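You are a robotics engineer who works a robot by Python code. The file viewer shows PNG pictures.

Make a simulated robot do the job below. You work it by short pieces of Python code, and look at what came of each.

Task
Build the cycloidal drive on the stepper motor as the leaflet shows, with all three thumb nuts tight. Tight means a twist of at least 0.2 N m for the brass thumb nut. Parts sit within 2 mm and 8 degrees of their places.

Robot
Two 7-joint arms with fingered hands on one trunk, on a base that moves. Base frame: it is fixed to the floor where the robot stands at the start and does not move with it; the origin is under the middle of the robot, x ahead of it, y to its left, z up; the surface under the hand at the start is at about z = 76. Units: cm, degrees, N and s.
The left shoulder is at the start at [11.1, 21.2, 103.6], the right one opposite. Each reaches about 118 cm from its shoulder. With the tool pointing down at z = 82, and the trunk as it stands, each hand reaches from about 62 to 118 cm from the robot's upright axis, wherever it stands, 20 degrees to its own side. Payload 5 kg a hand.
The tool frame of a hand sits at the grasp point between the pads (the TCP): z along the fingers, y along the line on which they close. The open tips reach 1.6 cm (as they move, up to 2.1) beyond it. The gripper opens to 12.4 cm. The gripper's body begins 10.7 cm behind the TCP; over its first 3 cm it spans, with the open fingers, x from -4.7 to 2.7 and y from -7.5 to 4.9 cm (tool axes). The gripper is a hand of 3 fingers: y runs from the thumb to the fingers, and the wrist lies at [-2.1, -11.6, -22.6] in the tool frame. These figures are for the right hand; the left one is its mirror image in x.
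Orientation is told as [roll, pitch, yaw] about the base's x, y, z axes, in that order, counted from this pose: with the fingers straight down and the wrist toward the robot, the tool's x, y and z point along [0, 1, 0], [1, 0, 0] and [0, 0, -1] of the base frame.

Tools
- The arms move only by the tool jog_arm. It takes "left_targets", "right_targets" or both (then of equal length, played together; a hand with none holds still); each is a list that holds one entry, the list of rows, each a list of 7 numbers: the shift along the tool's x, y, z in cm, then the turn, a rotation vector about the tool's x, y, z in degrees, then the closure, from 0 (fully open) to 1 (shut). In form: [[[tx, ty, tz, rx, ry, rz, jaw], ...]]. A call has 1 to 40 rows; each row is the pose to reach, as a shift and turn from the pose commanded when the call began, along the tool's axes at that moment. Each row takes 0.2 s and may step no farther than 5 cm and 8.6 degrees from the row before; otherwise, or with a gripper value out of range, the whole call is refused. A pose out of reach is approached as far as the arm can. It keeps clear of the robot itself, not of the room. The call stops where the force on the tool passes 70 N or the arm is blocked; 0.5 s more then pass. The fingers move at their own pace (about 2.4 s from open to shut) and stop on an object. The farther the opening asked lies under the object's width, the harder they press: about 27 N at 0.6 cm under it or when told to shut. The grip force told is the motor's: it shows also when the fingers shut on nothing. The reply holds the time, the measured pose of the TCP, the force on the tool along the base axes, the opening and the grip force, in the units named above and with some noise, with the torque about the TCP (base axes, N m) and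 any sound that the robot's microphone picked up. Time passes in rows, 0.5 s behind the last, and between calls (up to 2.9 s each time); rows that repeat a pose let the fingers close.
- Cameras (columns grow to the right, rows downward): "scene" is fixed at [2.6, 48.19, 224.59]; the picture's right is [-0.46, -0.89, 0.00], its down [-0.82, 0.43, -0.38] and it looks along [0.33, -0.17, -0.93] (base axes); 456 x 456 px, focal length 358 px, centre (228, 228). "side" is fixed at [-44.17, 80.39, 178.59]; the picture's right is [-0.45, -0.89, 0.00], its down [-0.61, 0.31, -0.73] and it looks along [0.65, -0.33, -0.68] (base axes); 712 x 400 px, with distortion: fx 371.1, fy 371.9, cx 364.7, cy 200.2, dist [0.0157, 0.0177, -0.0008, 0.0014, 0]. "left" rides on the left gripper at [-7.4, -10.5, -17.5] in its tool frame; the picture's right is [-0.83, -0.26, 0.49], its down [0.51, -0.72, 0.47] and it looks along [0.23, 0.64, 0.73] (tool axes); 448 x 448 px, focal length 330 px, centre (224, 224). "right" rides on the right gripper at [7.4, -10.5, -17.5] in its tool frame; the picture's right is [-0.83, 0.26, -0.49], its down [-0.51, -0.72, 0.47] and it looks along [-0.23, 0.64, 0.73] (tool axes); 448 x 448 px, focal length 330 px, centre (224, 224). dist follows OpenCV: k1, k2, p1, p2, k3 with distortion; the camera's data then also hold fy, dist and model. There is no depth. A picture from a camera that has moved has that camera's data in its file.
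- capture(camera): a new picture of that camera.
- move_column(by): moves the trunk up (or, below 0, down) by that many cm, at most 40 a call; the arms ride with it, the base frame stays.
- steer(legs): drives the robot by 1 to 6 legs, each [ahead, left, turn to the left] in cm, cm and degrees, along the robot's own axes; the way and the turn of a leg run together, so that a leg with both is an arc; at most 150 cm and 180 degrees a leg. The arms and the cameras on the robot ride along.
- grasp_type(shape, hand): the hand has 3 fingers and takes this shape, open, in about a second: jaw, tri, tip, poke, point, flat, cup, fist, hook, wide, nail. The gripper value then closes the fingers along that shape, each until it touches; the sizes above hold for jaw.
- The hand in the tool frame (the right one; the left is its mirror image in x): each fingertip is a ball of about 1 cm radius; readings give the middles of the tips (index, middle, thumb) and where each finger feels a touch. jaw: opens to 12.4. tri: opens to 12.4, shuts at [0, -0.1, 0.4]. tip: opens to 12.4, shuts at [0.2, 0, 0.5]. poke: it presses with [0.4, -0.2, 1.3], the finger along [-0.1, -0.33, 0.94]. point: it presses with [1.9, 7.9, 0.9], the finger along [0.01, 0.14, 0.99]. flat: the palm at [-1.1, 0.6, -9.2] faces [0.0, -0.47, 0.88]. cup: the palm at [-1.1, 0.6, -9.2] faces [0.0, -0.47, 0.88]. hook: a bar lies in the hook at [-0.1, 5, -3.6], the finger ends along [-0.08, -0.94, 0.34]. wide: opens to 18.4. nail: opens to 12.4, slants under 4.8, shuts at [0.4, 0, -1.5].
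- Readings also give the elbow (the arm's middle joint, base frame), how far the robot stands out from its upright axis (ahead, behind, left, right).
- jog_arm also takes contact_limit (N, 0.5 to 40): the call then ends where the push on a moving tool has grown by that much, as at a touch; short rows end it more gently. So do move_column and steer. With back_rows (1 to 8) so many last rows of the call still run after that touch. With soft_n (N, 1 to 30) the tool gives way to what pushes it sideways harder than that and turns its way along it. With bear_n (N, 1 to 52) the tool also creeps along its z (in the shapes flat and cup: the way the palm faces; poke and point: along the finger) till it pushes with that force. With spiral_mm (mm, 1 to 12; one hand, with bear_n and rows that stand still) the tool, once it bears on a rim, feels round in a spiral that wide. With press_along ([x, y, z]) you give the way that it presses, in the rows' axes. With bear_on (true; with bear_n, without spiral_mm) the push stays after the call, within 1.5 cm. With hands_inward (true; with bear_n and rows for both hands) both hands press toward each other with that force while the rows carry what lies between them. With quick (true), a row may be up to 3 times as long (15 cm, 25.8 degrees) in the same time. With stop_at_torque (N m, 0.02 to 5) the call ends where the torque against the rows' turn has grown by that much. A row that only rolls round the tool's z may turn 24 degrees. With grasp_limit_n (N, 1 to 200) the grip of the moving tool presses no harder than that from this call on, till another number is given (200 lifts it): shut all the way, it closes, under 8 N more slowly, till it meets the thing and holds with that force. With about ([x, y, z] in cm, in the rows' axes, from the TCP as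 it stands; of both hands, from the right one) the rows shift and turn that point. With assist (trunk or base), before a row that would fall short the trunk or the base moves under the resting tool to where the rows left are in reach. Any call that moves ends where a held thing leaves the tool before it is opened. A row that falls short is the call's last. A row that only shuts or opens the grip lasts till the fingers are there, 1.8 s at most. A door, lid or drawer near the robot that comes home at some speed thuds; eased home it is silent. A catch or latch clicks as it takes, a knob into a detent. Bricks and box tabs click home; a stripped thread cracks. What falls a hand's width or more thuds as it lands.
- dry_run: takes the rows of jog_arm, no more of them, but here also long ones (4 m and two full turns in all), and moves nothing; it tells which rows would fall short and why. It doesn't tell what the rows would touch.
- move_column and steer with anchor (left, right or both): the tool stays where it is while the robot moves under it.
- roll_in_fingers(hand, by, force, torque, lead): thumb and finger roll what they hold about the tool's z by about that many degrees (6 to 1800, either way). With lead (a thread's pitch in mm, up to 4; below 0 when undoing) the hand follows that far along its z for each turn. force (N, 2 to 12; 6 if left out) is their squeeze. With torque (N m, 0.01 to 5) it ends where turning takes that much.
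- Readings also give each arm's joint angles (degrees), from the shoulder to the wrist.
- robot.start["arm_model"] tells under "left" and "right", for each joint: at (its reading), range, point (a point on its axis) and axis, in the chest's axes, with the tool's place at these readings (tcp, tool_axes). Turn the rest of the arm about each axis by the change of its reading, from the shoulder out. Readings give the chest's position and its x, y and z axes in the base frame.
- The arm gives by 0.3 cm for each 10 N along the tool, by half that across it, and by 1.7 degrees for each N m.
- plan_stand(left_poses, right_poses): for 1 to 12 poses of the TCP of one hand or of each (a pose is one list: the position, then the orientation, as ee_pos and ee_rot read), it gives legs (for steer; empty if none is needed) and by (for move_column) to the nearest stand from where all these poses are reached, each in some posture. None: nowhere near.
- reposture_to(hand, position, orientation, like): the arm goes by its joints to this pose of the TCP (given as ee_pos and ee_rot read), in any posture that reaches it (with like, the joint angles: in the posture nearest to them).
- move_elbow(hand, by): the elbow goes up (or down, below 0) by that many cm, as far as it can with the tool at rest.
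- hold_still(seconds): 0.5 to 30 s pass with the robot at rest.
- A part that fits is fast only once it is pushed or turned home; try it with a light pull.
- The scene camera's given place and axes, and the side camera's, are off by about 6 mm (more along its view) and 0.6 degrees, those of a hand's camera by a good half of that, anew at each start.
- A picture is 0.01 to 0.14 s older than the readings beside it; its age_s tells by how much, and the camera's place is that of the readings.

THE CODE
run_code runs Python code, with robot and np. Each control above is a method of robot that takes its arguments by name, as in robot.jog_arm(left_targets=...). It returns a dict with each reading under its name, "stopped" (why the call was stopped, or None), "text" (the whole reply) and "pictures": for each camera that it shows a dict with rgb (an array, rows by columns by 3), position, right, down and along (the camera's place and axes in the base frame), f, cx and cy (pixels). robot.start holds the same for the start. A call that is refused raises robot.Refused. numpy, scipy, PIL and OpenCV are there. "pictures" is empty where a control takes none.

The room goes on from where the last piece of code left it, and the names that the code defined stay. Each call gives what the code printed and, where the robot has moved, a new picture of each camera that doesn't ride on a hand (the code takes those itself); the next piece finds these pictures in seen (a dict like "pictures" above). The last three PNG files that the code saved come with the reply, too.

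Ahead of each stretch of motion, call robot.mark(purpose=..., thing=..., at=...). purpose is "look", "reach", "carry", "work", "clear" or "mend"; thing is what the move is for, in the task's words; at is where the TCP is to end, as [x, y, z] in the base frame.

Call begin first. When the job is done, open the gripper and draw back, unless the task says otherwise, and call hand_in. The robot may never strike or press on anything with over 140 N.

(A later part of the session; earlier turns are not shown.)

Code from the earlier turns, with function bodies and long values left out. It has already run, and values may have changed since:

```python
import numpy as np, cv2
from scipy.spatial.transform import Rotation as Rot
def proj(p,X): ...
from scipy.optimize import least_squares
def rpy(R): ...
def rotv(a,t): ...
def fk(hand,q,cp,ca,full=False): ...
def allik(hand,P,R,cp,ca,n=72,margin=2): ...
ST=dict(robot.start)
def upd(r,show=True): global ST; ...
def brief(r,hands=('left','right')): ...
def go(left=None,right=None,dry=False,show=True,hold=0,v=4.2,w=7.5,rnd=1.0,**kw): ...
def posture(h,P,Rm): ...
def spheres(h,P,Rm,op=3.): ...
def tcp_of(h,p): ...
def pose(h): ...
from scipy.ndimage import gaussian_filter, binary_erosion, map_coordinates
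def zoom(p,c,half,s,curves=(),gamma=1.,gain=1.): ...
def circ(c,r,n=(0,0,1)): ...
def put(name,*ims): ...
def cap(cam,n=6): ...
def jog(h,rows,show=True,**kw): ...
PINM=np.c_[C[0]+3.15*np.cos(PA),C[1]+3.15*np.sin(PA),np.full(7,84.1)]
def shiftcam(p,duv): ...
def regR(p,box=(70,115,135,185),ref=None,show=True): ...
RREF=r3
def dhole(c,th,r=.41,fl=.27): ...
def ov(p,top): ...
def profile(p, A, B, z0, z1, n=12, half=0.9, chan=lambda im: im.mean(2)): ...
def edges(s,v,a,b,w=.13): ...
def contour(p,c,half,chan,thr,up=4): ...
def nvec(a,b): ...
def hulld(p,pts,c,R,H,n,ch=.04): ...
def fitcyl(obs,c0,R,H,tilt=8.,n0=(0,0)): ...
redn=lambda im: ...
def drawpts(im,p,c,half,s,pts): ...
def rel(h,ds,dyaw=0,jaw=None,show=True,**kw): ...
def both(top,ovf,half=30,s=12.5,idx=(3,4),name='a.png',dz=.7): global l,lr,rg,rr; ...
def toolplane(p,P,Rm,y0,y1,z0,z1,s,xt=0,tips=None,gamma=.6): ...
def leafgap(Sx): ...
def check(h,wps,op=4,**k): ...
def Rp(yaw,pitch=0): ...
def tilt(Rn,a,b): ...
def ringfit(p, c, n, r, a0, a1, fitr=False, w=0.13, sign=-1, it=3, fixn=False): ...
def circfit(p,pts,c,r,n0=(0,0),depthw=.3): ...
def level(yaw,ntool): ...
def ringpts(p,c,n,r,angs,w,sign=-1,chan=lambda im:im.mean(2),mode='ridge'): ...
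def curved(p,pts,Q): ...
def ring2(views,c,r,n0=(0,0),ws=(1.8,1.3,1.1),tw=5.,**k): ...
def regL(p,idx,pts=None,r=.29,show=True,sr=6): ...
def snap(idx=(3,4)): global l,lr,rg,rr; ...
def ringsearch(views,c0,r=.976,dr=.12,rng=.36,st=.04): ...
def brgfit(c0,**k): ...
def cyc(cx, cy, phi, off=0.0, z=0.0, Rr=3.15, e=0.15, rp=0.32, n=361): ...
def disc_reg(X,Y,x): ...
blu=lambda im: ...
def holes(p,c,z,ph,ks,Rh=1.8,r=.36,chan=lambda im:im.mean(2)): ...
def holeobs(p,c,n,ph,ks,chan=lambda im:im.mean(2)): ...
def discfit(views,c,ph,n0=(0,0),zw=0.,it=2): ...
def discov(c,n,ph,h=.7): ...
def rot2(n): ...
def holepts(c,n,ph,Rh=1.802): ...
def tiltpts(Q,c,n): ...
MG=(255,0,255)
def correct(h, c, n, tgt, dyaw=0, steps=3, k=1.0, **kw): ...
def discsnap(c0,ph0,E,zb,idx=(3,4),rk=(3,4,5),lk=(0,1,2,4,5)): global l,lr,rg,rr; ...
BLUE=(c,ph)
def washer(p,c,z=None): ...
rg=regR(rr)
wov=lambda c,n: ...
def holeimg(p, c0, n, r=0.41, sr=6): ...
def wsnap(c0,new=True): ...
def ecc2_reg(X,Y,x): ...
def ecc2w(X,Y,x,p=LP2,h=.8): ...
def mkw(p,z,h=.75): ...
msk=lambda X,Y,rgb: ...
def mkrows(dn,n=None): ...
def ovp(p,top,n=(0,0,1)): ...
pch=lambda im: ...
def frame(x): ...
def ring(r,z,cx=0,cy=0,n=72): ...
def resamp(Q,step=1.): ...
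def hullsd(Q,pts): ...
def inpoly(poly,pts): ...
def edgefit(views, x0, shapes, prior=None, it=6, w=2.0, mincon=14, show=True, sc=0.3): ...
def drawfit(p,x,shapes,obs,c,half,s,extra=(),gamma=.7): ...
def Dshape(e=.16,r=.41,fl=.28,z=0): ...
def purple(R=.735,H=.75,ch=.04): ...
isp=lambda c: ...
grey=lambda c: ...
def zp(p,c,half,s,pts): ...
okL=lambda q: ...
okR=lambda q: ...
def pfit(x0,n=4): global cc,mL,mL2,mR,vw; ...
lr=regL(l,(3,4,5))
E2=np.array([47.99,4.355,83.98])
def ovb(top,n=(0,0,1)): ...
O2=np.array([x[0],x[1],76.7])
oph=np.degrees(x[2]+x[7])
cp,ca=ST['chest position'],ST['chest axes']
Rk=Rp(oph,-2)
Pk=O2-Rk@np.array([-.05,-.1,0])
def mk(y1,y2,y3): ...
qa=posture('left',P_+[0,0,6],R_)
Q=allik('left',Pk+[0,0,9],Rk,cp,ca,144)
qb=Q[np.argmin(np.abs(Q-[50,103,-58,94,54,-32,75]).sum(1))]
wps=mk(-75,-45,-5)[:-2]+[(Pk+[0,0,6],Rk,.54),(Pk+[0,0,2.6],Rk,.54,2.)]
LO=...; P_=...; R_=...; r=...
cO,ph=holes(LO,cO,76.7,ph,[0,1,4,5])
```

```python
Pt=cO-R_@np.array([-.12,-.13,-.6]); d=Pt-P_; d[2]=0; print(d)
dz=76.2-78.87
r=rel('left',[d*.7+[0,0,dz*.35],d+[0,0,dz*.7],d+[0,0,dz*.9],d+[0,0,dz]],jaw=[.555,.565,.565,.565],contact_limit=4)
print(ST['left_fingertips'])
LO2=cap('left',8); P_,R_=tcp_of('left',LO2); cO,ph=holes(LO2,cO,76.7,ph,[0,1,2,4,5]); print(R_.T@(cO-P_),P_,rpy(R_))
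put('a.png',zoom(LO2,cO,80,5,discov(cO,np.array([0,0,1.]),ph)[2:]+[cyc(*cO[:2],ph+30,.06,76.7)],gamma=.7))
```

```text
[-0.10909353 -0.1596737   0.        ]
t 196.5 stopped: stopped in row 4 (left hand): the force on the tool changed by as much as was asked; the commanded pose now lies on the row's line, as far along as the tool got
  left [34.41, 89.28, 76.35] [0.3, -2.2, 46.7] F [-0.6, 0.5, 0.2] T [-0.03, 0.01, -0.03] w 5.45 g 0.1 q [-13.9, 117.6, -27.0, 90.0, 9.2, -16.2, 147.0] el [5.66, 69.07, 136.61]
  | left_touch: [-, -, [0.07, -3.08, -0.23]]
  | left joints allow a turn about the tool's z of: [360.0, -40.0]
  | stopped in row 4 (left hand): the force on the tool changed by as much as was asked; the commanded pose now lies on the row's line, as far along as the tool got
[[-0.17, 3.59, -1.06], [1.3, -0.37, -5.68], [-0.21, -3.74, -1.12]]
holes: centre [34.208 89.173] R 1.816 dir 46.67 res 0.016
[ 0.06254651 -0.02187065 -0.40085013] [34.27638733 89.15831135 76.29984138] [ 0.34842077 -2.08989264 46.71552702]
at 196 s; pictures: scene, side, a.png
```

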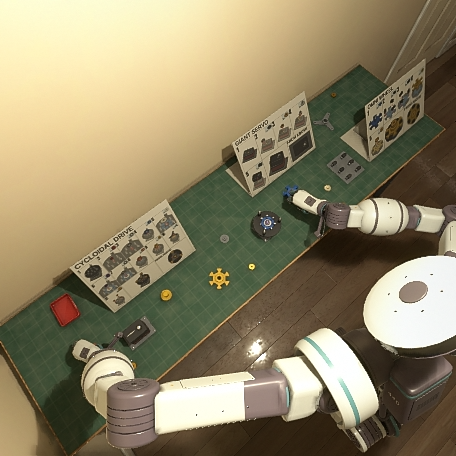

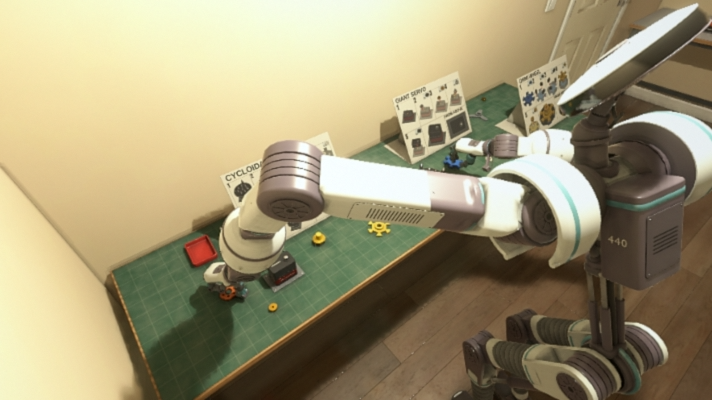

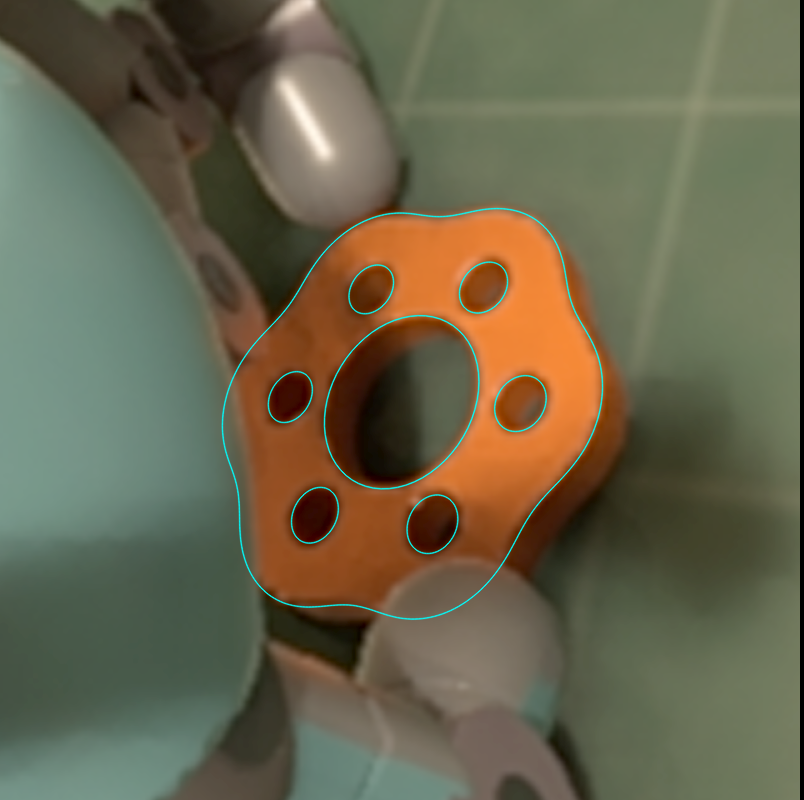

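```python
r=jog('left',[[0,0,0,.6,0,0,1],[0,0,0,1.,0,0,1]]+[[0,0,0,1.,0,0,1]]*3,grasp_limit_n=6)
print(ST['left_fingertips'])
LO3=cap('left',8); P_,R_=tcp_of('left',LO3); cO,ph=holes(LO3,cO,76.7,ph,[0,1,2,3,4,5]); print(R_.T@(cO-P_),P_,rpy(R_))
put('a.png',zoom(LO3,cO,80,5,discov(cO,np.array([0,0,1.]),ph)[2:]+[cyc(*cO[:2],ph+30,.06,76.7)],gamma=.7))
```

```text
t 197.9 stopped: None
  left [34.39, 89.4, 76.21] [0.0, -1.3, 46.6] F [-0.5, 1.5, -0.4] T [0.01, -0.01, -0.03] w 4.95 g 6.4 q [-14.4, 117.8, -27.0, 89.3, 9.8, -14.8, 147.0] el [5.89, 69.08, 136.58]
  | left_mean force: [-0.16, 0.02, 0.64]
  | left_touch: [[-0.06, 2.79, -0.43], -, [-0.25, -2.88, -0.43]]
  | right_mean force: [0.18, -0.23, 0.33]
  | left joints allow a turn about the tool's z of: [360.0, -40.0]
[[-0.29, 3.23, -1.39], [1.21, -0.49, -6.54], [-0.27, -3.46, -1.43]]
holes: centre [34.304 89.148] R 1.839 dir 46.3 res 0.054
[-0.11523568 -0.06188666 -0.54679466] [34.27067249 89.28035344 76.15454844] [-0.06922286 -1.25133321 46.74770531]
at 198 s; pictures: scene, side, a.png
```

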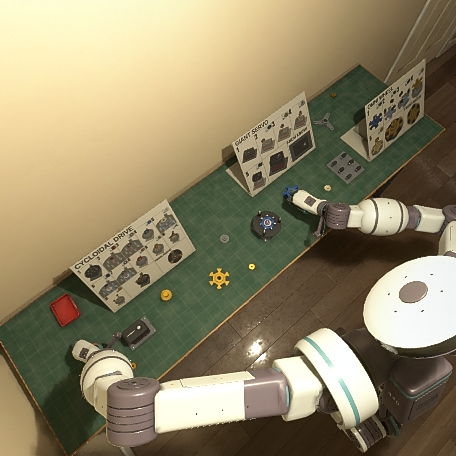

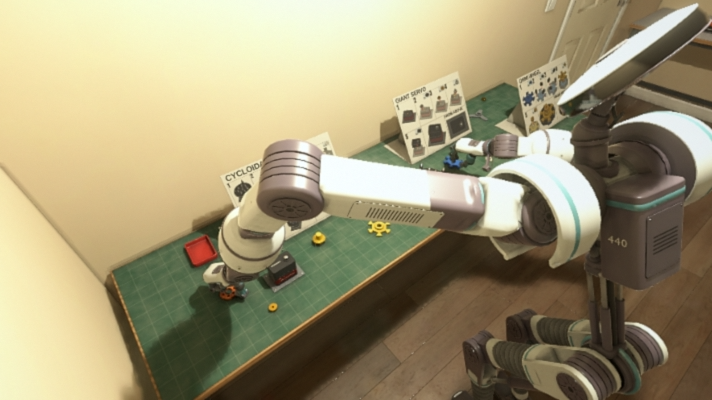

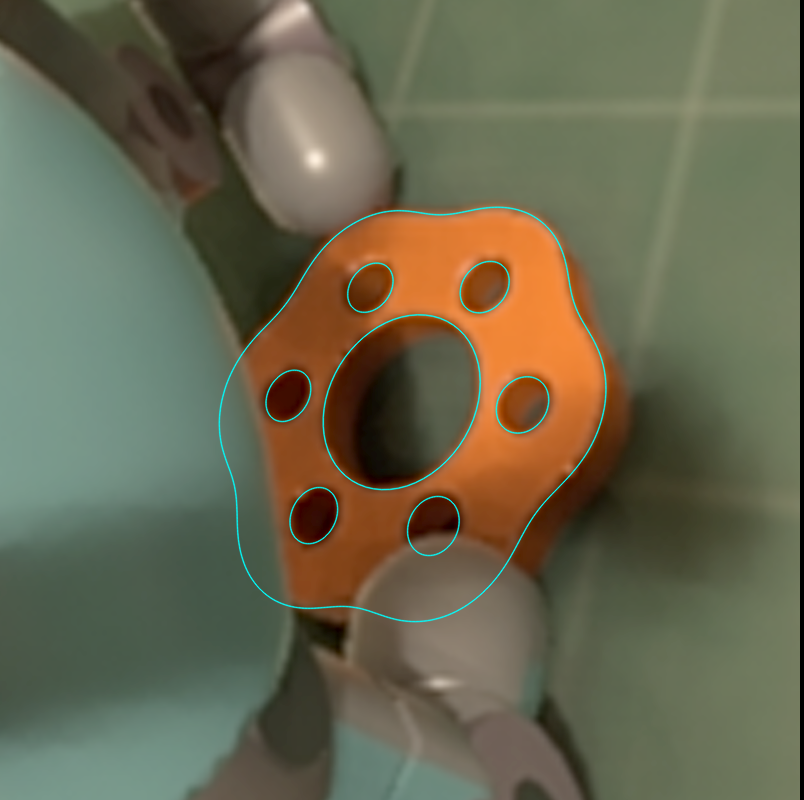

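```python
cO,ph=holes(LO3,cO,76.7,ph,[0,1,2,4,5]); ctool=R_.T@(cO-P_); ntool=R_.T@[0,0,1.]; dph=ph-rpy(R_)[2]; print(ctool,dph)
robot.mark(purpose='carry',thing='orange disc',at=[48.1,4.3,83.6])
r=go(left=[(P_+[0,0,1.2],R_,1,.8),(P_+[-.5,-.5,6],R_,1,2.6),(P_+[-3,-3,12],level(42,ntool),1,3.2)])
LO4=cap('left',8); P_,R_=tcp_of('left',LO4)
c,n,p4=discfit([(LO4,[0,1,2,4,5])],P_+R_@ctool,rpy(R_)[2]+dph,zw=30); print(R_.T@(c-P_),np.degrees(R_.T@n)[:2],np.degrees(ntool[:2]),p4-rpy(R_)[2])
put('a.png',zoom(LO4,c,80,5,discov(c,n,p4)[2:],gamma=.7))
```

```text
holes: centre [34.31  89.149] R 1.822 dir 46.71 res 0.028
[-0.11936109 -0.05668857 -0.54667613] -0.03865649588023956
t 200.2 stopped: None
  left [31.43, 86.54, 88.22] [0.0, -1.0, 42.5] F [1.0, 0.6, 0.0] T [0.02, 0.0, -0.01] w 4.95 g 6.2 q [7.3, 126.9, -44.3, 101.4, 7.6, -10.6, 146.2] el [1.08, 65.87, 147.51]
  | left_touch: [[-0.15, 2.83, -0.48], -, [-0.2, -2.85, -0.44]]
  | left joints allow a turn about the tool's z of: [360.0, -40.0]
disc [31.419 86.322 88.826  0.412 -0.542 42.357] res 0.36
[-0.13865369 -0.04039156 -0.54627278] [-0.6881835   0.86443557] [-0.06920634  1.25123373] -0.1436646649518707
at 200 s; pictures: scene, side, a.png
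```

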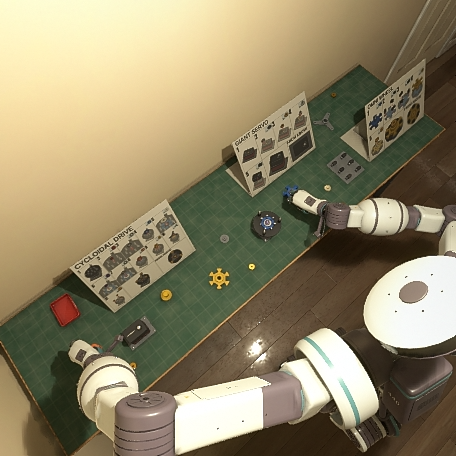

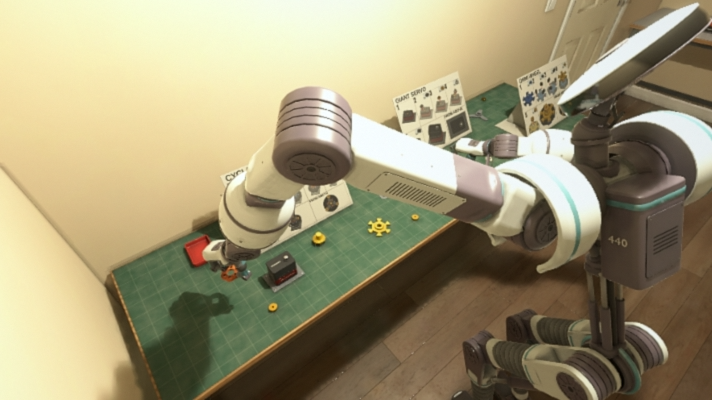

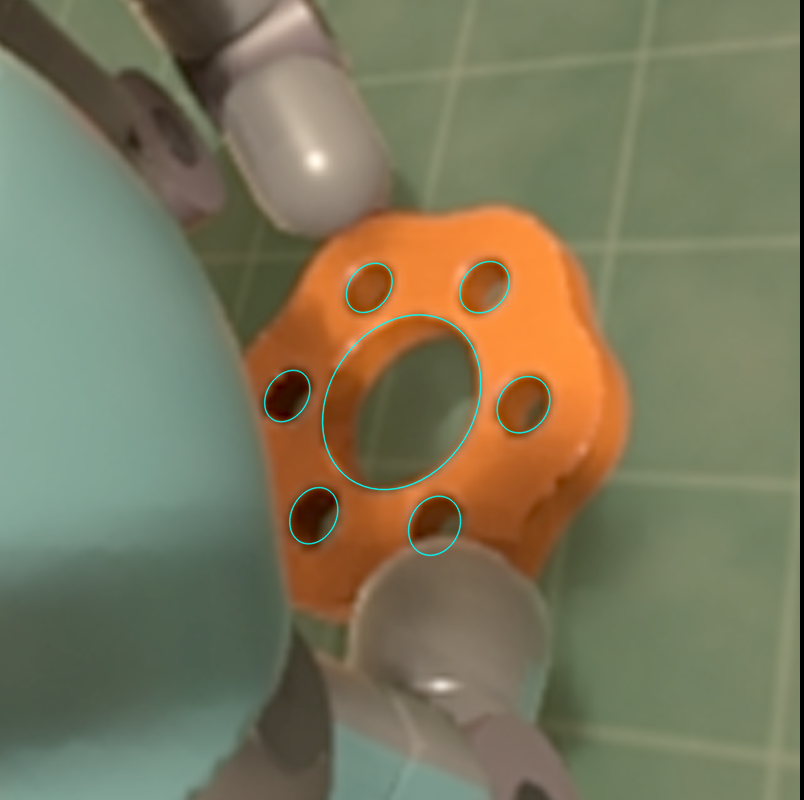

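```python
cp,ca=ST['chest position'],ST['chest axes']
Q=allik('left',P_,R_,cp,ca,48); Q=Q[(Q[:,5]<0)&(Q[:,1]>88)]
for q in Q: print(q.round(0),fk('left',q,cp,ca,True)[2][3].round(1))
ntool=(R_.T@n+ntool)/2; ctool=R_.T@(c-P_)
OPH=-77.0
Rf=level(OPH+.1,ntool); Pf=E2*[1,1,0]+[0,0,85.5]-Rf@ctool; print(Pf)
def mkc(y1,y2,y3): return [((27,70,90),level(y1,ntool),1),((33,38,90.5),level(y2,ntool),1),((Pf[0]-1.5,Pf[1]+3,89),level(y3,ntool),1),((Pf[0],Pf[1],87.6),Rf,1,1.5),(Pf,Rf,1,1.2)]
for ys in((30,-20,-72),(40,0,-70),(40,20,-65)):
    print(ys); r=go(left=mkc(*ys),dry=True)
```

```text
[ 162.  116. -131.  102.   50.  -63.   39.] [-22.1  70.4 108.6]
[ 152.  113. -126.  102.   52.  -59.   44.] [-22.3  71.6 112.8]
[ 139.  110. -119.  102.   54.  -54.   48.] [-22.1  72.4 117. ]
[ 122.  107. -109.  102.   56.  -49.   52.] [-21.3  73.  121.3]
[103. 106. -95. 102.  57. -44.  57.] [-20.1  73.2 125.4]
[ 83. 106. -81. 102.  58. -39.  62.] [-18.4  73.2 129.5]
[ 64. 108. -68. 102.  58. -34.  67.] [-16.3  72.8 133.3]
[ 49. 110. -59. 102.  57. -29.  74.] [-13.8  72.2 136.8]
[ 37. 114. -52. 102.  55. -24.  81.] [-11.   71.2 139.9]
[ 27. 117. -48. 102.  50. -19.  91.] [ -7.8  70.  142.7]
[ 18. 121. -46. 102.  40. -15. 106.] [ -4.4  68.5 145. ]
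[ 11. 125. -45. 102.  22. -11. 129.] [ -0.8  66.9 146.8]
[  4. 129. -44. 102.  -5. -11. 161.] [  2.9  65.  148.1]
[  -2.  133.  -45.  102.  -29.  -12. -170.] [  6.6  62.9 148.9]
[  -7.  137.  -46.  102.  -44.  -16. -150.] [ 10.4  60.7 149.1]
[ -13.  141.  -47.  102.  -52.  -20. -137.] [ 14.1  58.5 148.7]
[ -18.  144.  -49.  102.  -56.  -25. -128.] [ 17.7  56.1 147.8]
[48.13296926  4.33644221 84.95366157]
(30, -20, -72)
rows 28 every row is in reach
left fingertips at the last pose, as now bent (base frame): [[48.2, 0.9, 86.3], [48.9, 5.0, 91.9], [46.7, 7.6, 86.1]]
(40, 0, -70)
rows 29 every row is in reach
left fingertips at the last pose, as now bent (base frame): [[48.2, 0.9, 86.3], [48.9, 5.0, 91.9], [46.7, 7.6, 86.1]]
(40, 20, -65)
rows 31 left hand would fall short: row 13, 14 (row 13: joint 4 at its end (1 is at the shoulder); short by 3.0 cm and 3.0 degrees; another posture of the arm reaches the last pose; with assist the robot looks for a place from which the rows are in reach)
left fingertips at the last pose, as now bent (base frame): [[48.2, 0.9, 86.3], [48.9, 5.0, 91.9], [46.7, 7.6, 86.1]]
at 200 s; pictures: scene, side
```

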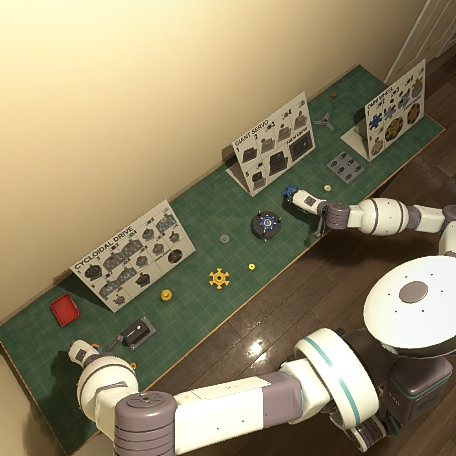

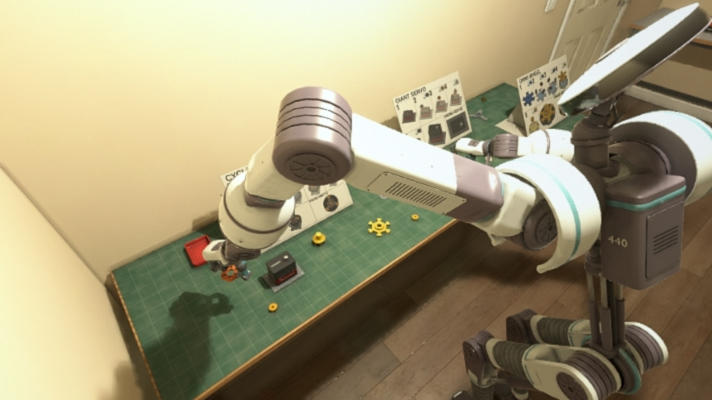

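```python
r=robot.move_elbow(hand='left',by=-18); upd(r,False); brief(r,['left'])
wps=mkc(28,-25,-72); check('left',wps,op=5)
r=go(left=wps,dry=True)
if 'every row' in r['text'] and ST['left_joint angles'][0]>50:
    r=go(left=wps)
    P_,R_=pose('left'); l=cap('left',8); rr=cap('right',8)
    put('a.png',*[zoom(p,P_+R_@ctool,85,4,[(circ(T,.32),MG) for T in PINM],gamma=.7) for p in(l,regR(rr))])
```

```text
t 204.2 stopped: None
  left [31.52, 86.52, 88.21] [0.0, -0.9, 42.0] F [-0.6, 0.3, 0.3] T [-0.01, -0.01, -0.03] w 4.95 g 6.0 q [78.8, 106.6, -77.7, 101.5, 58.5, -37.3, 62.1] el [-17.82, 72.76, 130.18]
  | left_touch: [[-0.23, 2.79, -0.42], -, [-0.27, -2.84, -0.45]]
rows 28 leaflet gap 14.5 other hand 4.7
rows 28 every row is in reach
left fingertips at the last pose, as now bent (base frame): [[48.9, 1.2, 86.2], [49.6, 5.3, 91.8], [47.4, 7.8, 86.1]]
t 210.0 stopped: None
  left [48.42, 4.49, 84.8] [-0.5, -1.3, -76.4] F [-0.8, -0.2, -0.2] T [0.04, 0.01, -0.04] w 4.95 g 6.1 q [88.9, 39.9, -72.7, 105.6, 79.6, -57.1, -17.3] el [23.99, 53.86, 105.37]
  | left_touch: [[-0.26, 2.78, -0.39], -, [-0.2, -2.88, -0.47]]
  | left joints allow a turn about the tool's z of: [170.0, -170.0]
right shift [-4.88  2.73] 0.69
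at 210 s; pictures: scene, side, a.png
```

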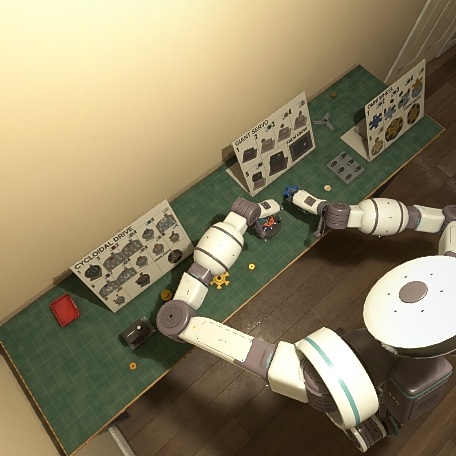

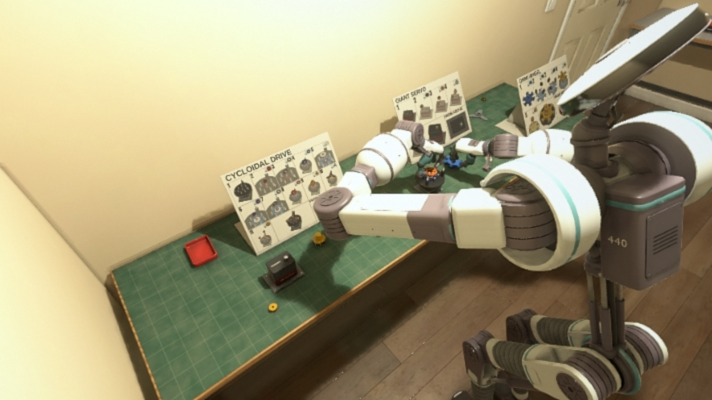

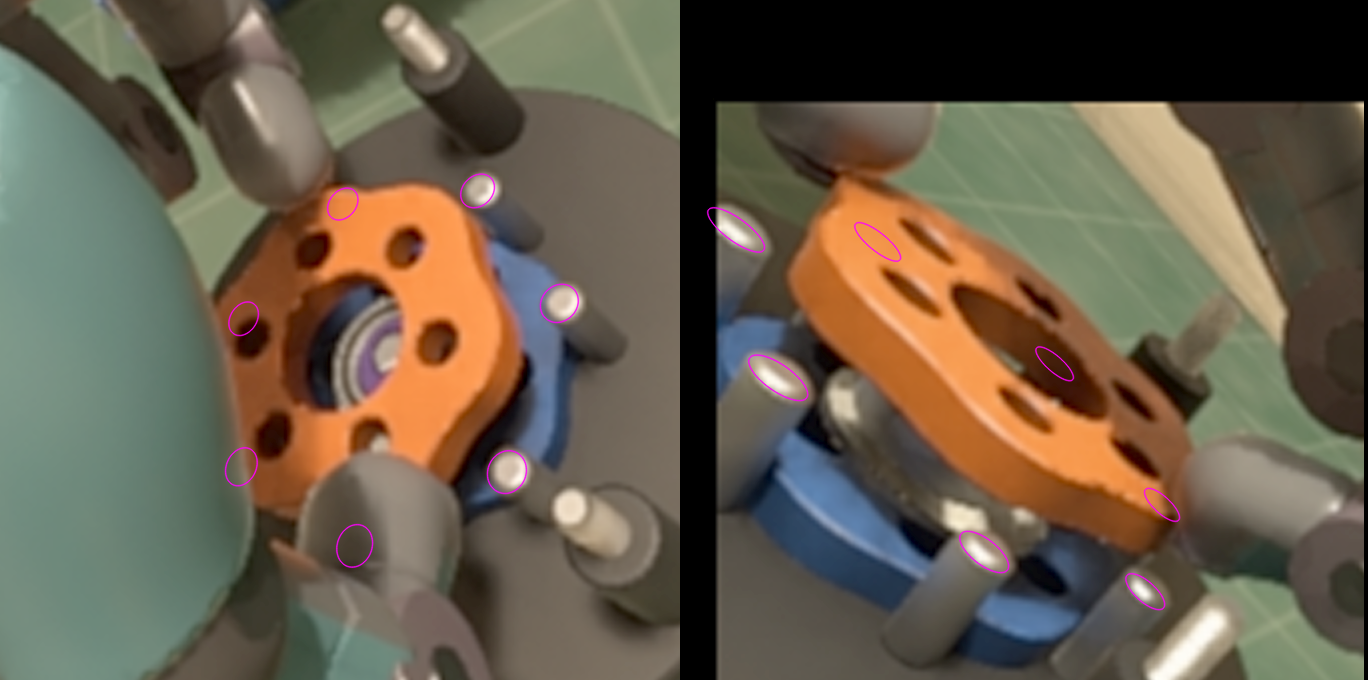

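```python
def discov(c,n,ph,h=.7):
    return [tiltpts(cyc(*c[:2],ph+30,.06,c[2]),c,n),tiltpts(cyc(*c[:2],ph+30,.06,c[2]-h),c,n),circ(c,1.17,n)]+[circ(q,.36,n) for q in holepts(c,n,ph)]
EB=np.array([48.0,4.35,84.04])
cD,nD,pD=discsnap(P_+R_@ctool,-76.8,EB,84.1,idx=(2,3,4),rk=(0,3,4,5))
print(BLUE)
```

```text
left shifts [[1.58, -0.36], [1.09, -0.09], [1.44, -0.13]]
right shift [-4.88  2.73] 0.7
disc [ 48.399   4.338  85.205   2.206   1.462 -76.662] res 1.71
offset of bottom [ 0.372 -0.03   0.406] turn 0.14
(array([48.05023433,  4.09656525, 82.97433722]), np.float64(-76.4666078118296))
at 210 s; pictures: a.png
```

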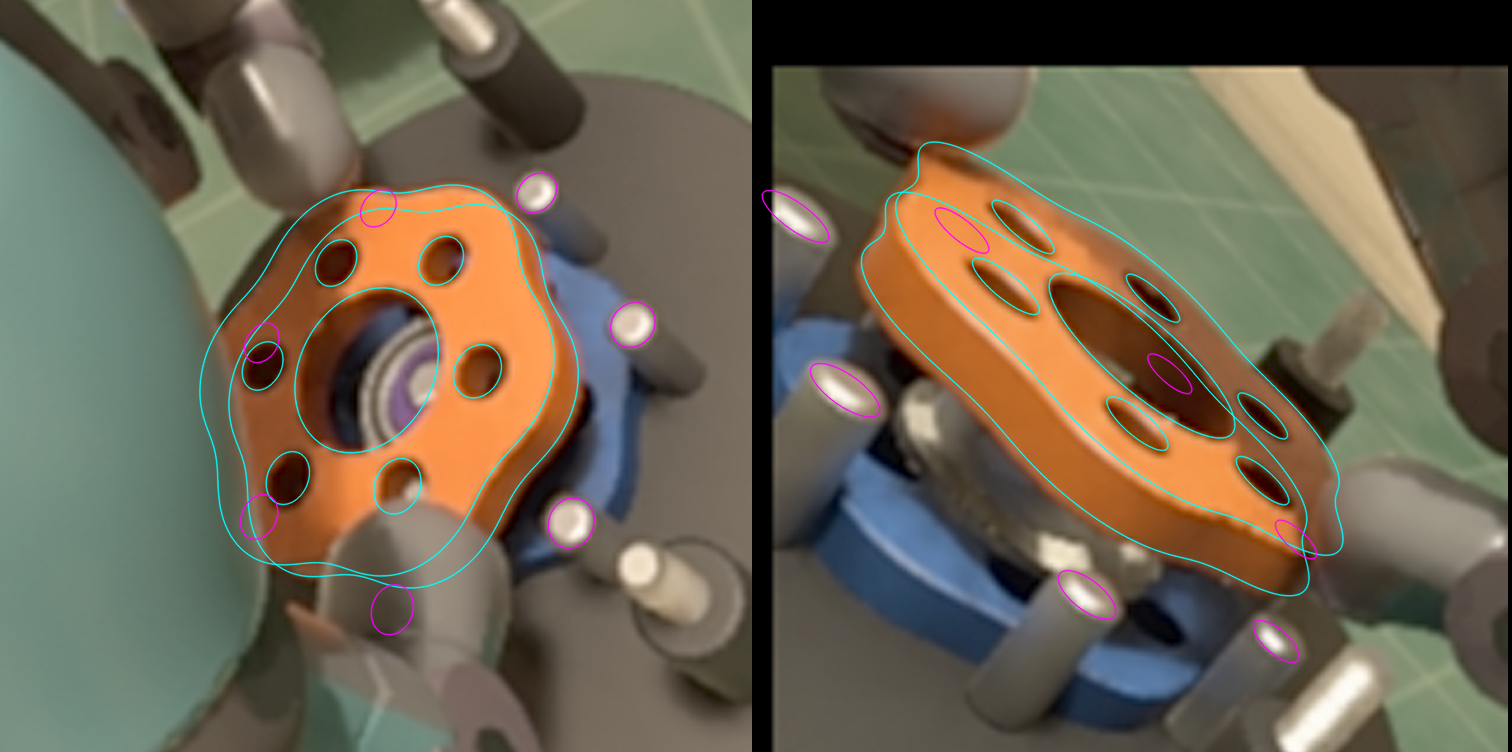

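```python
print(rr['position0']-RREF['position0'], rpy(tcp_of('right',rr)[1]), rpy(tcp_of('right',RREF)[1]), RREF['position'],RREF['position0'])
Pa,Ra=tcp_of('right',RREF); Pb,Rb=tcp_of('right',rr); dRm=Rb@Ra.T
q=dict(rr); q['position']=Pb+dRm@(RREF['position']-Pa)
for k in('right','down','along'): q[k]=dRm@RREF[k]
for T in PINM[2:6]: print((proj(q,T)-proj(rg,T)).round(2))
print((proj(q,cD)-proj(rg,cD)).round(2))
```

```text
[0.08 0.05 0.29] [-15.09841619 -17.79464059  24.07168291] [-14.94222222 -17.62656209  24.05895559] [31.73385246 -6.6914318  93.58066554] [31.99 -6.8  93.8 ]
[-0.05  2.27]
[-0.32  2.52]
[-0.09  2.17]
[0.36 1.62]
[0.29 1.91]
at 210 s; pictures: none, as the robot has not moved
```

```python
dd=np.mean([proj(rg,T)-proj(q,T) for T in PINM[3:5]],0); RREF0=RREF; RREF=shiftcam(q,dd); RREF['rgb']=rr['rgb']
cD,nD,pD=discsnap(cD,-76.8,EB,84.1,idx=(2,3,4),rk=(0,3,4,5))
r=correct('left',cD,nD,np.r_[EB[:2],85.0],dyaw=-77-pD,steps=3)
cD,nD,pD=discsnap(np.r_[EB[:2],85.0],-77,EB,84.1,idx=(2,3,4),rk=(0,3,4,5))
```

```text
left shifts [[1.57, -0.36], [1.07, -0.08], [1.45, -0.14]]
right shift [0. 0.] 1.0
disc [ 48.393   4.331  85.178  -0.579   0.637 -76.263] res 1.69
offset of bottom [ 0.4   -0.027  0.378] turn 0.54
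t 211.0 stopped: None
  left [48.14, 4.61, 84.72] [-0.8, -0.2, -77.4] F [0.9, -0.8, -0.3] T [-0.01, 0.01, 0.02] w 4.95 g 6.0 q [89.2, 39.6, -72.9, 105.3, 80.3, -58.3, -18.1] el [24.33, 53.59, 105.39]
  | left_touch: [[-0.17, 2.8, -0.43], -, [-0.19, -2.91, -0.38]]
  | left joints allow a turn about the tool's z of: [170.0, -170.0]
left shifts [[-0.11, 1.67], [-0.29, 1.33], [-0.59, 2.34]]
right shift [-0.3   0.37] 0.76
disc [ 48.015   4.365  85.058   2.107  -0.187 -78.052] res 1.93
offset of bottom [-0.011  0.017  0.258] turn -1.05
at 211 s; pictures: scene, side, a.png
```

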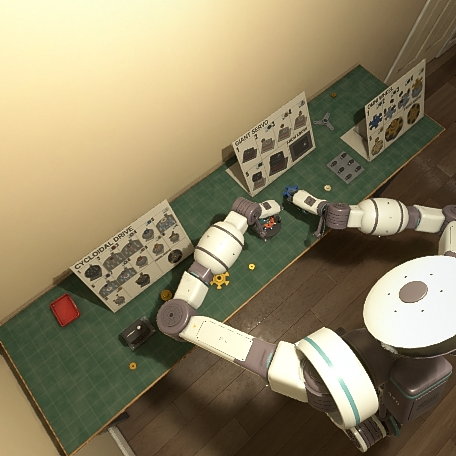

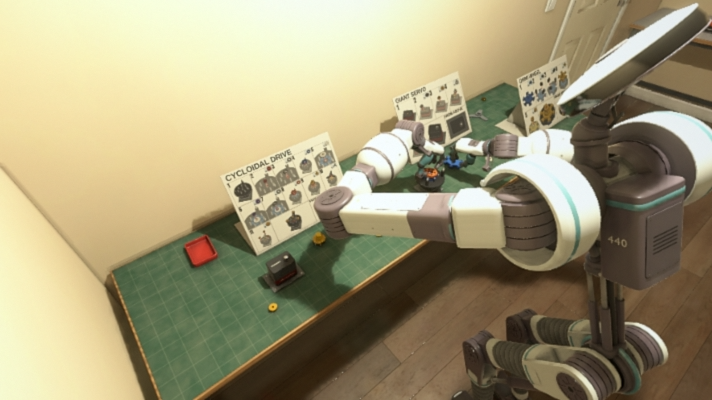

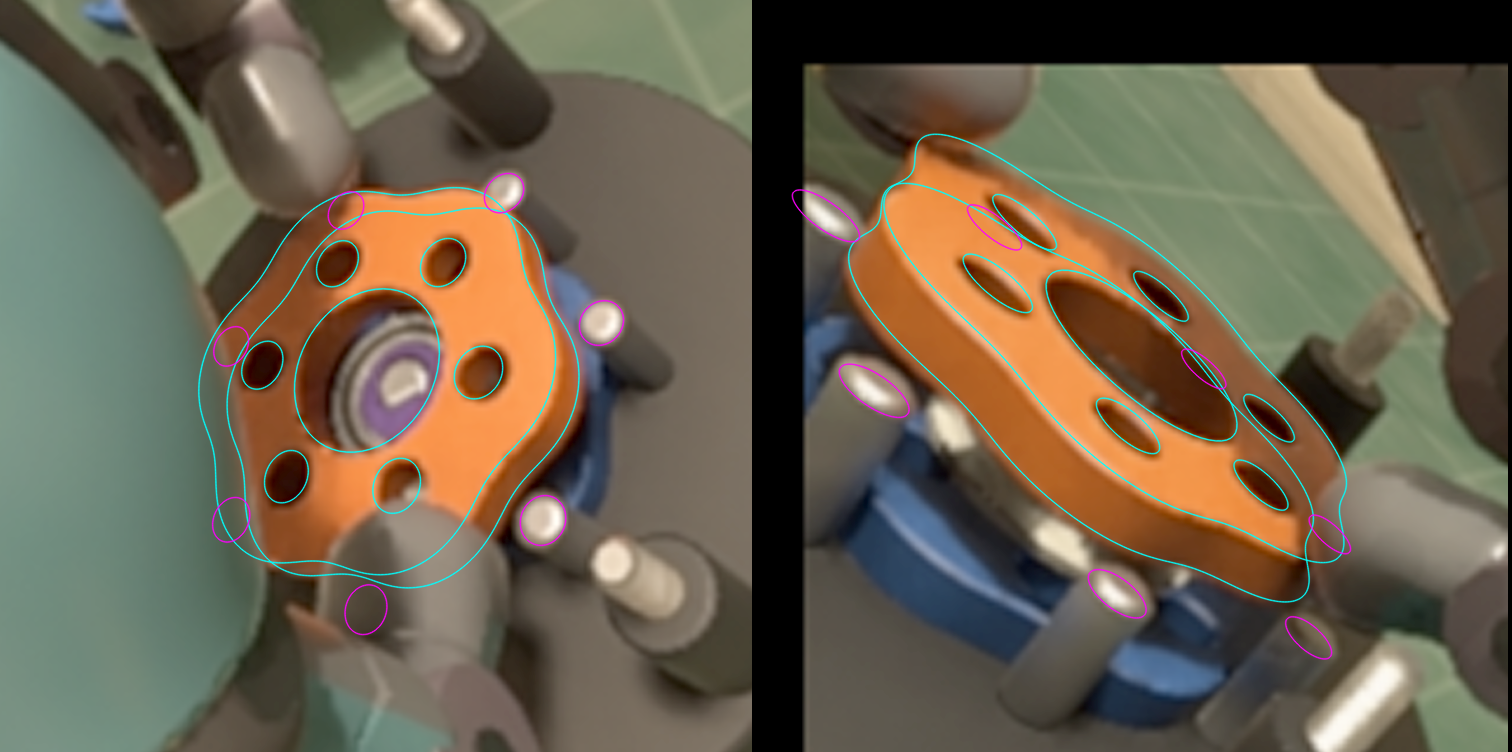

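```python
from scipy.spatial import cKDTree
def polysd(Q,pts):
    i=cKDTree(Q).query(pts)[1]; t=np.roll(Q,-1,0)-np.roll(Q,1,0); n=np.c_[t[:,1],-t[:,0]]; n/=np.linalg.norm(n,axis=1)[:,None]+1e-12
    return ((pts-Q[i])*n[i]).sum(1)
def curvefit(views,x0,curves,prior=None,it=6,w=1.8,mincon=25,show=True,sc=.3,offs=True):
    # curves: closed dense polylines in the part's frame (anticlockwise seen from above); views: (picture,[(curve index, ok)])
    x=np.array(x0,float); prior=np.array(prior if prior is not None else [0,0,0,.05,.05,.05])
    def PQ(p,y,si):
        Q=proj(p,y[:3]+curves[si]@frame(y).T); a=(Q[:,0]*np.roll(Q[:,1],-1)-Q[:,1]*np.roll(Q[:,0],-1)).sum(); return Q if a>0 else Q[::-1]
    for k in range(it):
        obs=[]
        for p,lst in views:
            im=p['rgb'].astype(float)
            for si,ok in lst:
                q=resamp(PQ(p,x,si),.9); tq=np.roll(q,-1,0)-np.roll(q,1,0); nq=np.c_[tq[:,1],-tq[:,0]]; nq/=np.linalg.norm(nq,axis=1)[:,None]
                ww=w*(1.5 if k<2 else 1); s=np.linspace(-ww,ww,41); U=q[:,None]+s[None,:,None]*nq[:,None]
                pr=np.stack([map_coordinates(im[...,c],[U[...,1]-.5,U[...,0]-.5],order=3,mode='nearest') for c in range(3)],-1)
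                ci,co=pr[:,:4].mean(1),pr[:,-4:].mean(1); d=co-ci; con=np.linalg.norm(d,axis=1); al=((pr-ci[:,None])*d[:,None]).sum(-1)/np.maximum(con,1)[:,None]**2
                gr=np.gradient(al,axis=1); i=np.argmax(gr[:,2:-2],1)+2; g3=np.stack([gr[np.arange(len(i)),i+j] for j in(-1,0,1)],1); off=s[i]+(s[1]-s[0])*np.clip(.5*(g3[:,0]-g3[:,2])/np.minimum(g3[:,0]-2*g3[:,1]+g3[:,2],-1e-9),-1,1)
                pts=q+off[:,None]*nq; m=(con>mincon)&(i>2)&(i<38)&ok(q,ci,co)
                if m.sum(): obs.append((p,si,pts[m]))
        f=lambda y:np.r_[np.concatenate([polysd(PQ(p,y,si),pts) for p,si,pts in obs]),(y-x0)*prior]
        s_=least_squares(f,x,loss='cauchy',f_scale=sc*(2 if k<2 else 1),x_scale=[.05]*3+[1]*3,jac=lambda y:np.stack([(f(y+d)-f(y-d))/(2*np.abs(d).sum()) for d in np.diag([.005]*3+[.1]*3)],1),max_nfev=15); x=s_.x
    if show: print('fit',x.round(3),'n',sum(len(o[2]) for o in obs),'mad',np.median(np.abs(s_.fun)).round(2))
    return x,obs
def drawc(p,x,curves,obs,c,half,s,extra=(),gamma=.7):
    F=frame(x); im=zoom(p,c,half,s,[x[:3]+np.vstack([S_,S_[:1]])@F.T for S_ in curves]+list(extra),gamma=gamma); o=(proj(p,c) if len(c)==3 else np.array(c))-half
    for q,si,pts in obs:
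        if q is p:
            for t in (pts-o)*s: cv2.circle(im,(int(t[0]),int(t[1])),1,(255,255,255),-1)
    return im
OC=[cyc(0,0,30,.065,0)[:-1],ring(1.19,0,n=120)]+[ring(.36,0,1.802*np.cos(k*np.pi/3),1.802*np.sin(k*np.pi/3),n=60) for k in range(6)]
iso=lambda c:(c[:,0]>1.45*c[:,1])&(c[:,1]>1.3*c[:,2])
def ofit(x0,show=True):
    lst=[(0,lambda q,a,b:iso(a)&((~iso(b))|(b[:,0]<a[:,0]*.8)))]+[(k,lambda q,a,b:iso(b)&(a[:,0]<b[:,0]*.85)) for k in range(1,8)]
    x,obs=curvefit([(lr,lst),(rg,lst)],np.array(x0,float),OC)
    if show: put('a.png',*[drawc(p,x,OC,obs,x[:3]-[0,0,.3],80,4.7,[(circ(T,.32),MG) for T in PINM]) for p in(lr,rg)])
    n=nvec(x[3],x[4]); print('bottom off',(x[:3]-n*.7-np.r_[EB[:2],84.1]).round(3)); return x
xO=ofit(np.r_[cD,0,0,-77.5])
```

```text
fit [ 48.003   4.365  85.003   1.606   0.457 -77.825] n 1136 mad 0.29
bottom off [-0.017  0.009  0.203]
at 211 s; pictures: a.png
```

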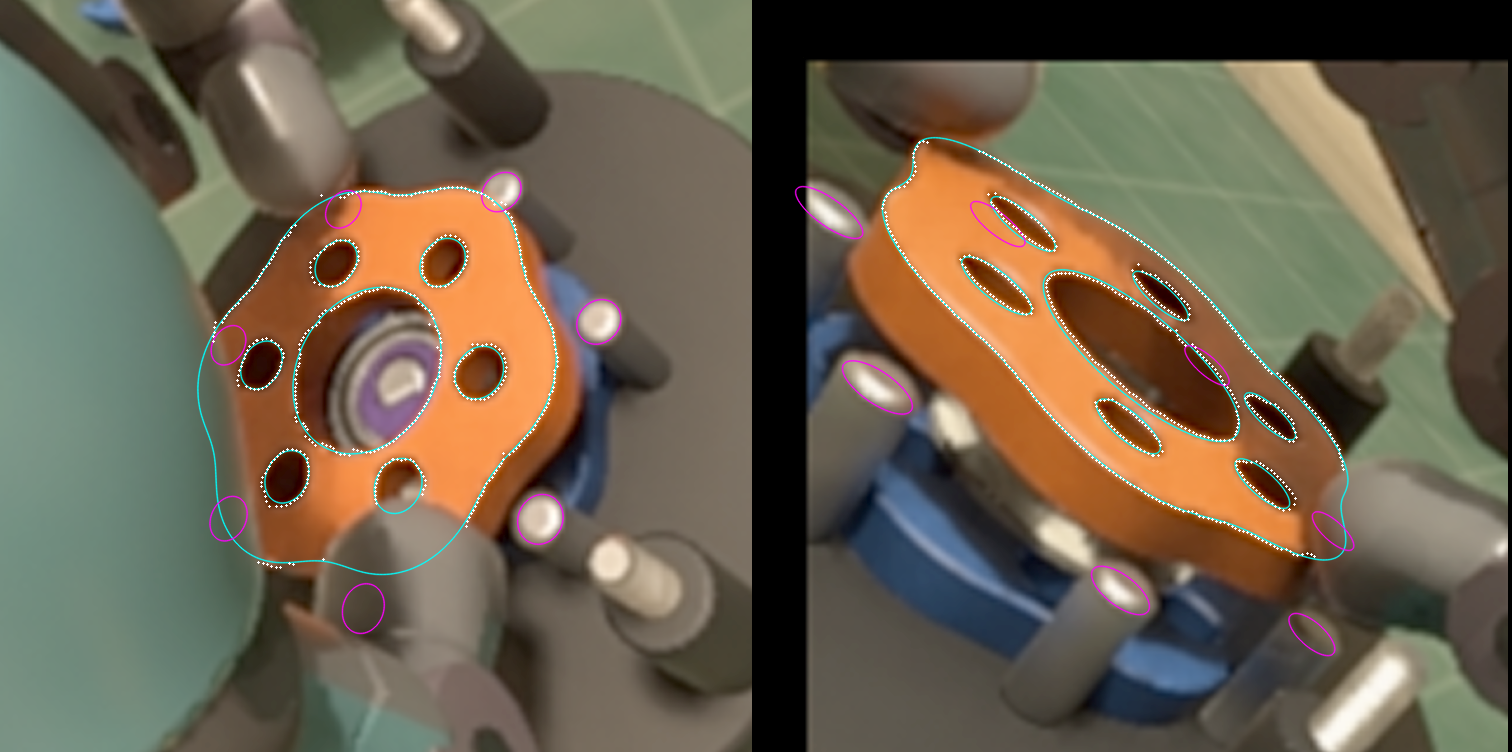

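```python
Pn,Rn=pose('left'); c=xO[:3]; Rc=rotv([0,0,1],np.radians(.9))@rot2(nvec(1.3,.3)).T; rv=Rot.from_matrix(Rc).as_rotvec(); rows=[]
for s,dz in((.7,-.08),(1,-.2),(1,-.35),(1,-.5),(1,-.62),(1,-.62)):
    Ps=c+np.array([0,-.01,dz])+Rot.from_rotvec(rv*s).as_matrix()@(Pn-c); rows.append(np.r_[Rn.T@(Ps-Pn),np.degrees(Rn.T@rv*s),1])
r=jog('left',rows,contact_limit=2.5)
P_,R_=snap((2,3,4)); xO=ofit(np.r_[EB[:2],84.4,0,0,-77])
```

```text
t 212.4 stopped: None
  left [48.16, 4.53, 84.0] [0.4, -0.1, -76.6] F [0.2, 1.8, 0.9] T [-0.02, 0.05, 0.0] w 4.72 g 6.1 q [88.7, 39.6, -73.3, 105.9, 77.8, -57.5, -16.6] el [24.06, 53.93, 105.05]
  | left_touch: [[-0.32, 2.88, -0.47], -, [-0.2, -2.91, -0.3]]
  | left joints allow a turn about the tool's z of: [170.0, -160.0]
left shifts [[0.1, 0.19], [0.36, 0.44], [0.48, 0.33]]
right shift [-0.15  0.61] 0.66
tcp [48.08  4.44 83.99] [ 2.500e-01 -2.000e-02 -7.657e+01]
fit [ 4.7957e+01  4.3210e+00  8.4314e+01 -5.9250e+00 -4.0000e-02 -7.7162e+01] n 1142 mad 0.27
bottom off [ 0.029 -0.028 -0.482]
at 213 s; pictures: scene, side, a.png
```

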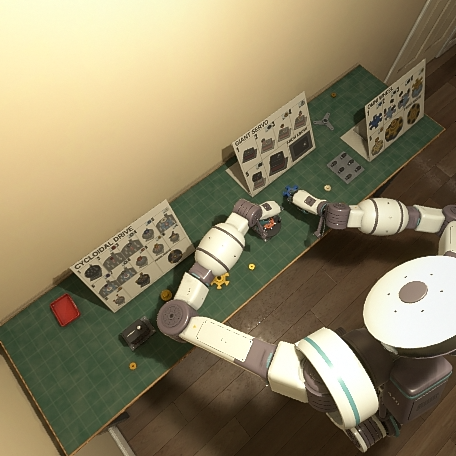

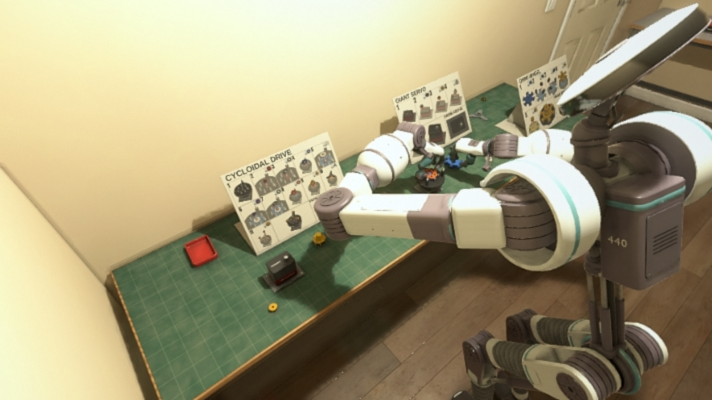

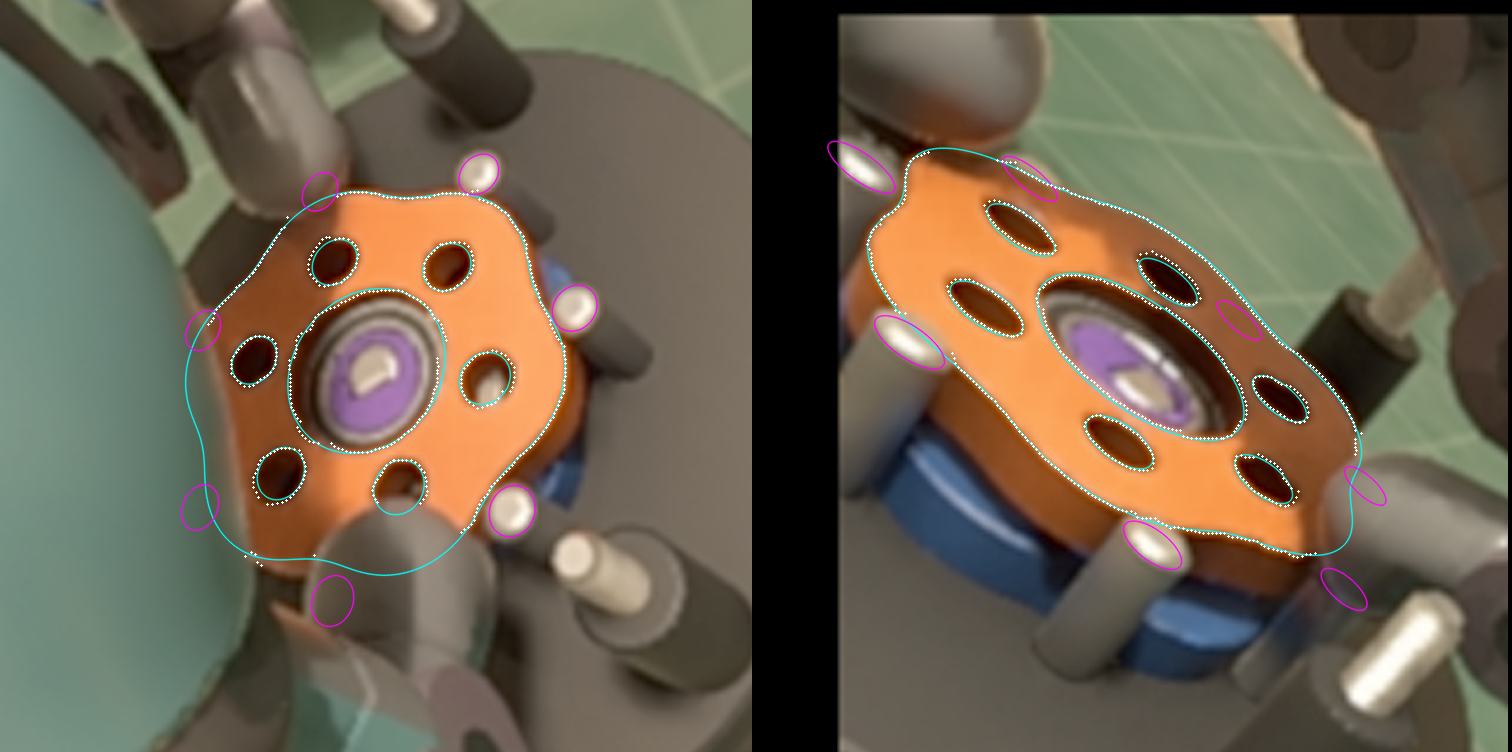

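```python
robot.mark(purpose='clear',thing='orange disc',at=[48.1,4.5,87.5])
r=rel('left',[[0,0,0.],[0,0,.1],[0,0,.25],[0,0,.5],[0,0,1.2]],jaw=[.575,.57,.57,.57,.57])
P_,R_=snap((2,3,4)); xO=ofit(np.r_[EB[:2],84.0,0,0,-77])
```

```text
t 214.8 stopped: None
  left [48.08, 4.63, 85.06] [0.4, -0.1, -76.5] F [-0.7, 0.1, 0.4] T [-0.01, 0.02, 0.01] w 5.32 g 0.0 q [89.3, 39.9, -72.7, 106.5, 78.4, -58.3, -16.2] el [24.09, 54.14, 105.66]
  | left joints allow a turn about the tool's z of: [170.0, -160.0]
left shifts [[-0.63, 0.94], [-0.54, 1.67], [-0.36, 1.67]]
right shift [0.17 0.35] 0.72
tcp [48.13  4.54 85.05] [ 3.100e-01 -6.000e-02 -7.655e+01]
fit [ 4.8004e+01  4.3180e+00  8.3956e+01 -1.5100e-01  7.4000e-02 -7.7240e+01] n 1102 mad 0.22
bottom off [ 0.005 -0.033 -0.844]
at 215 s; pictures: scene, side, a.png
```

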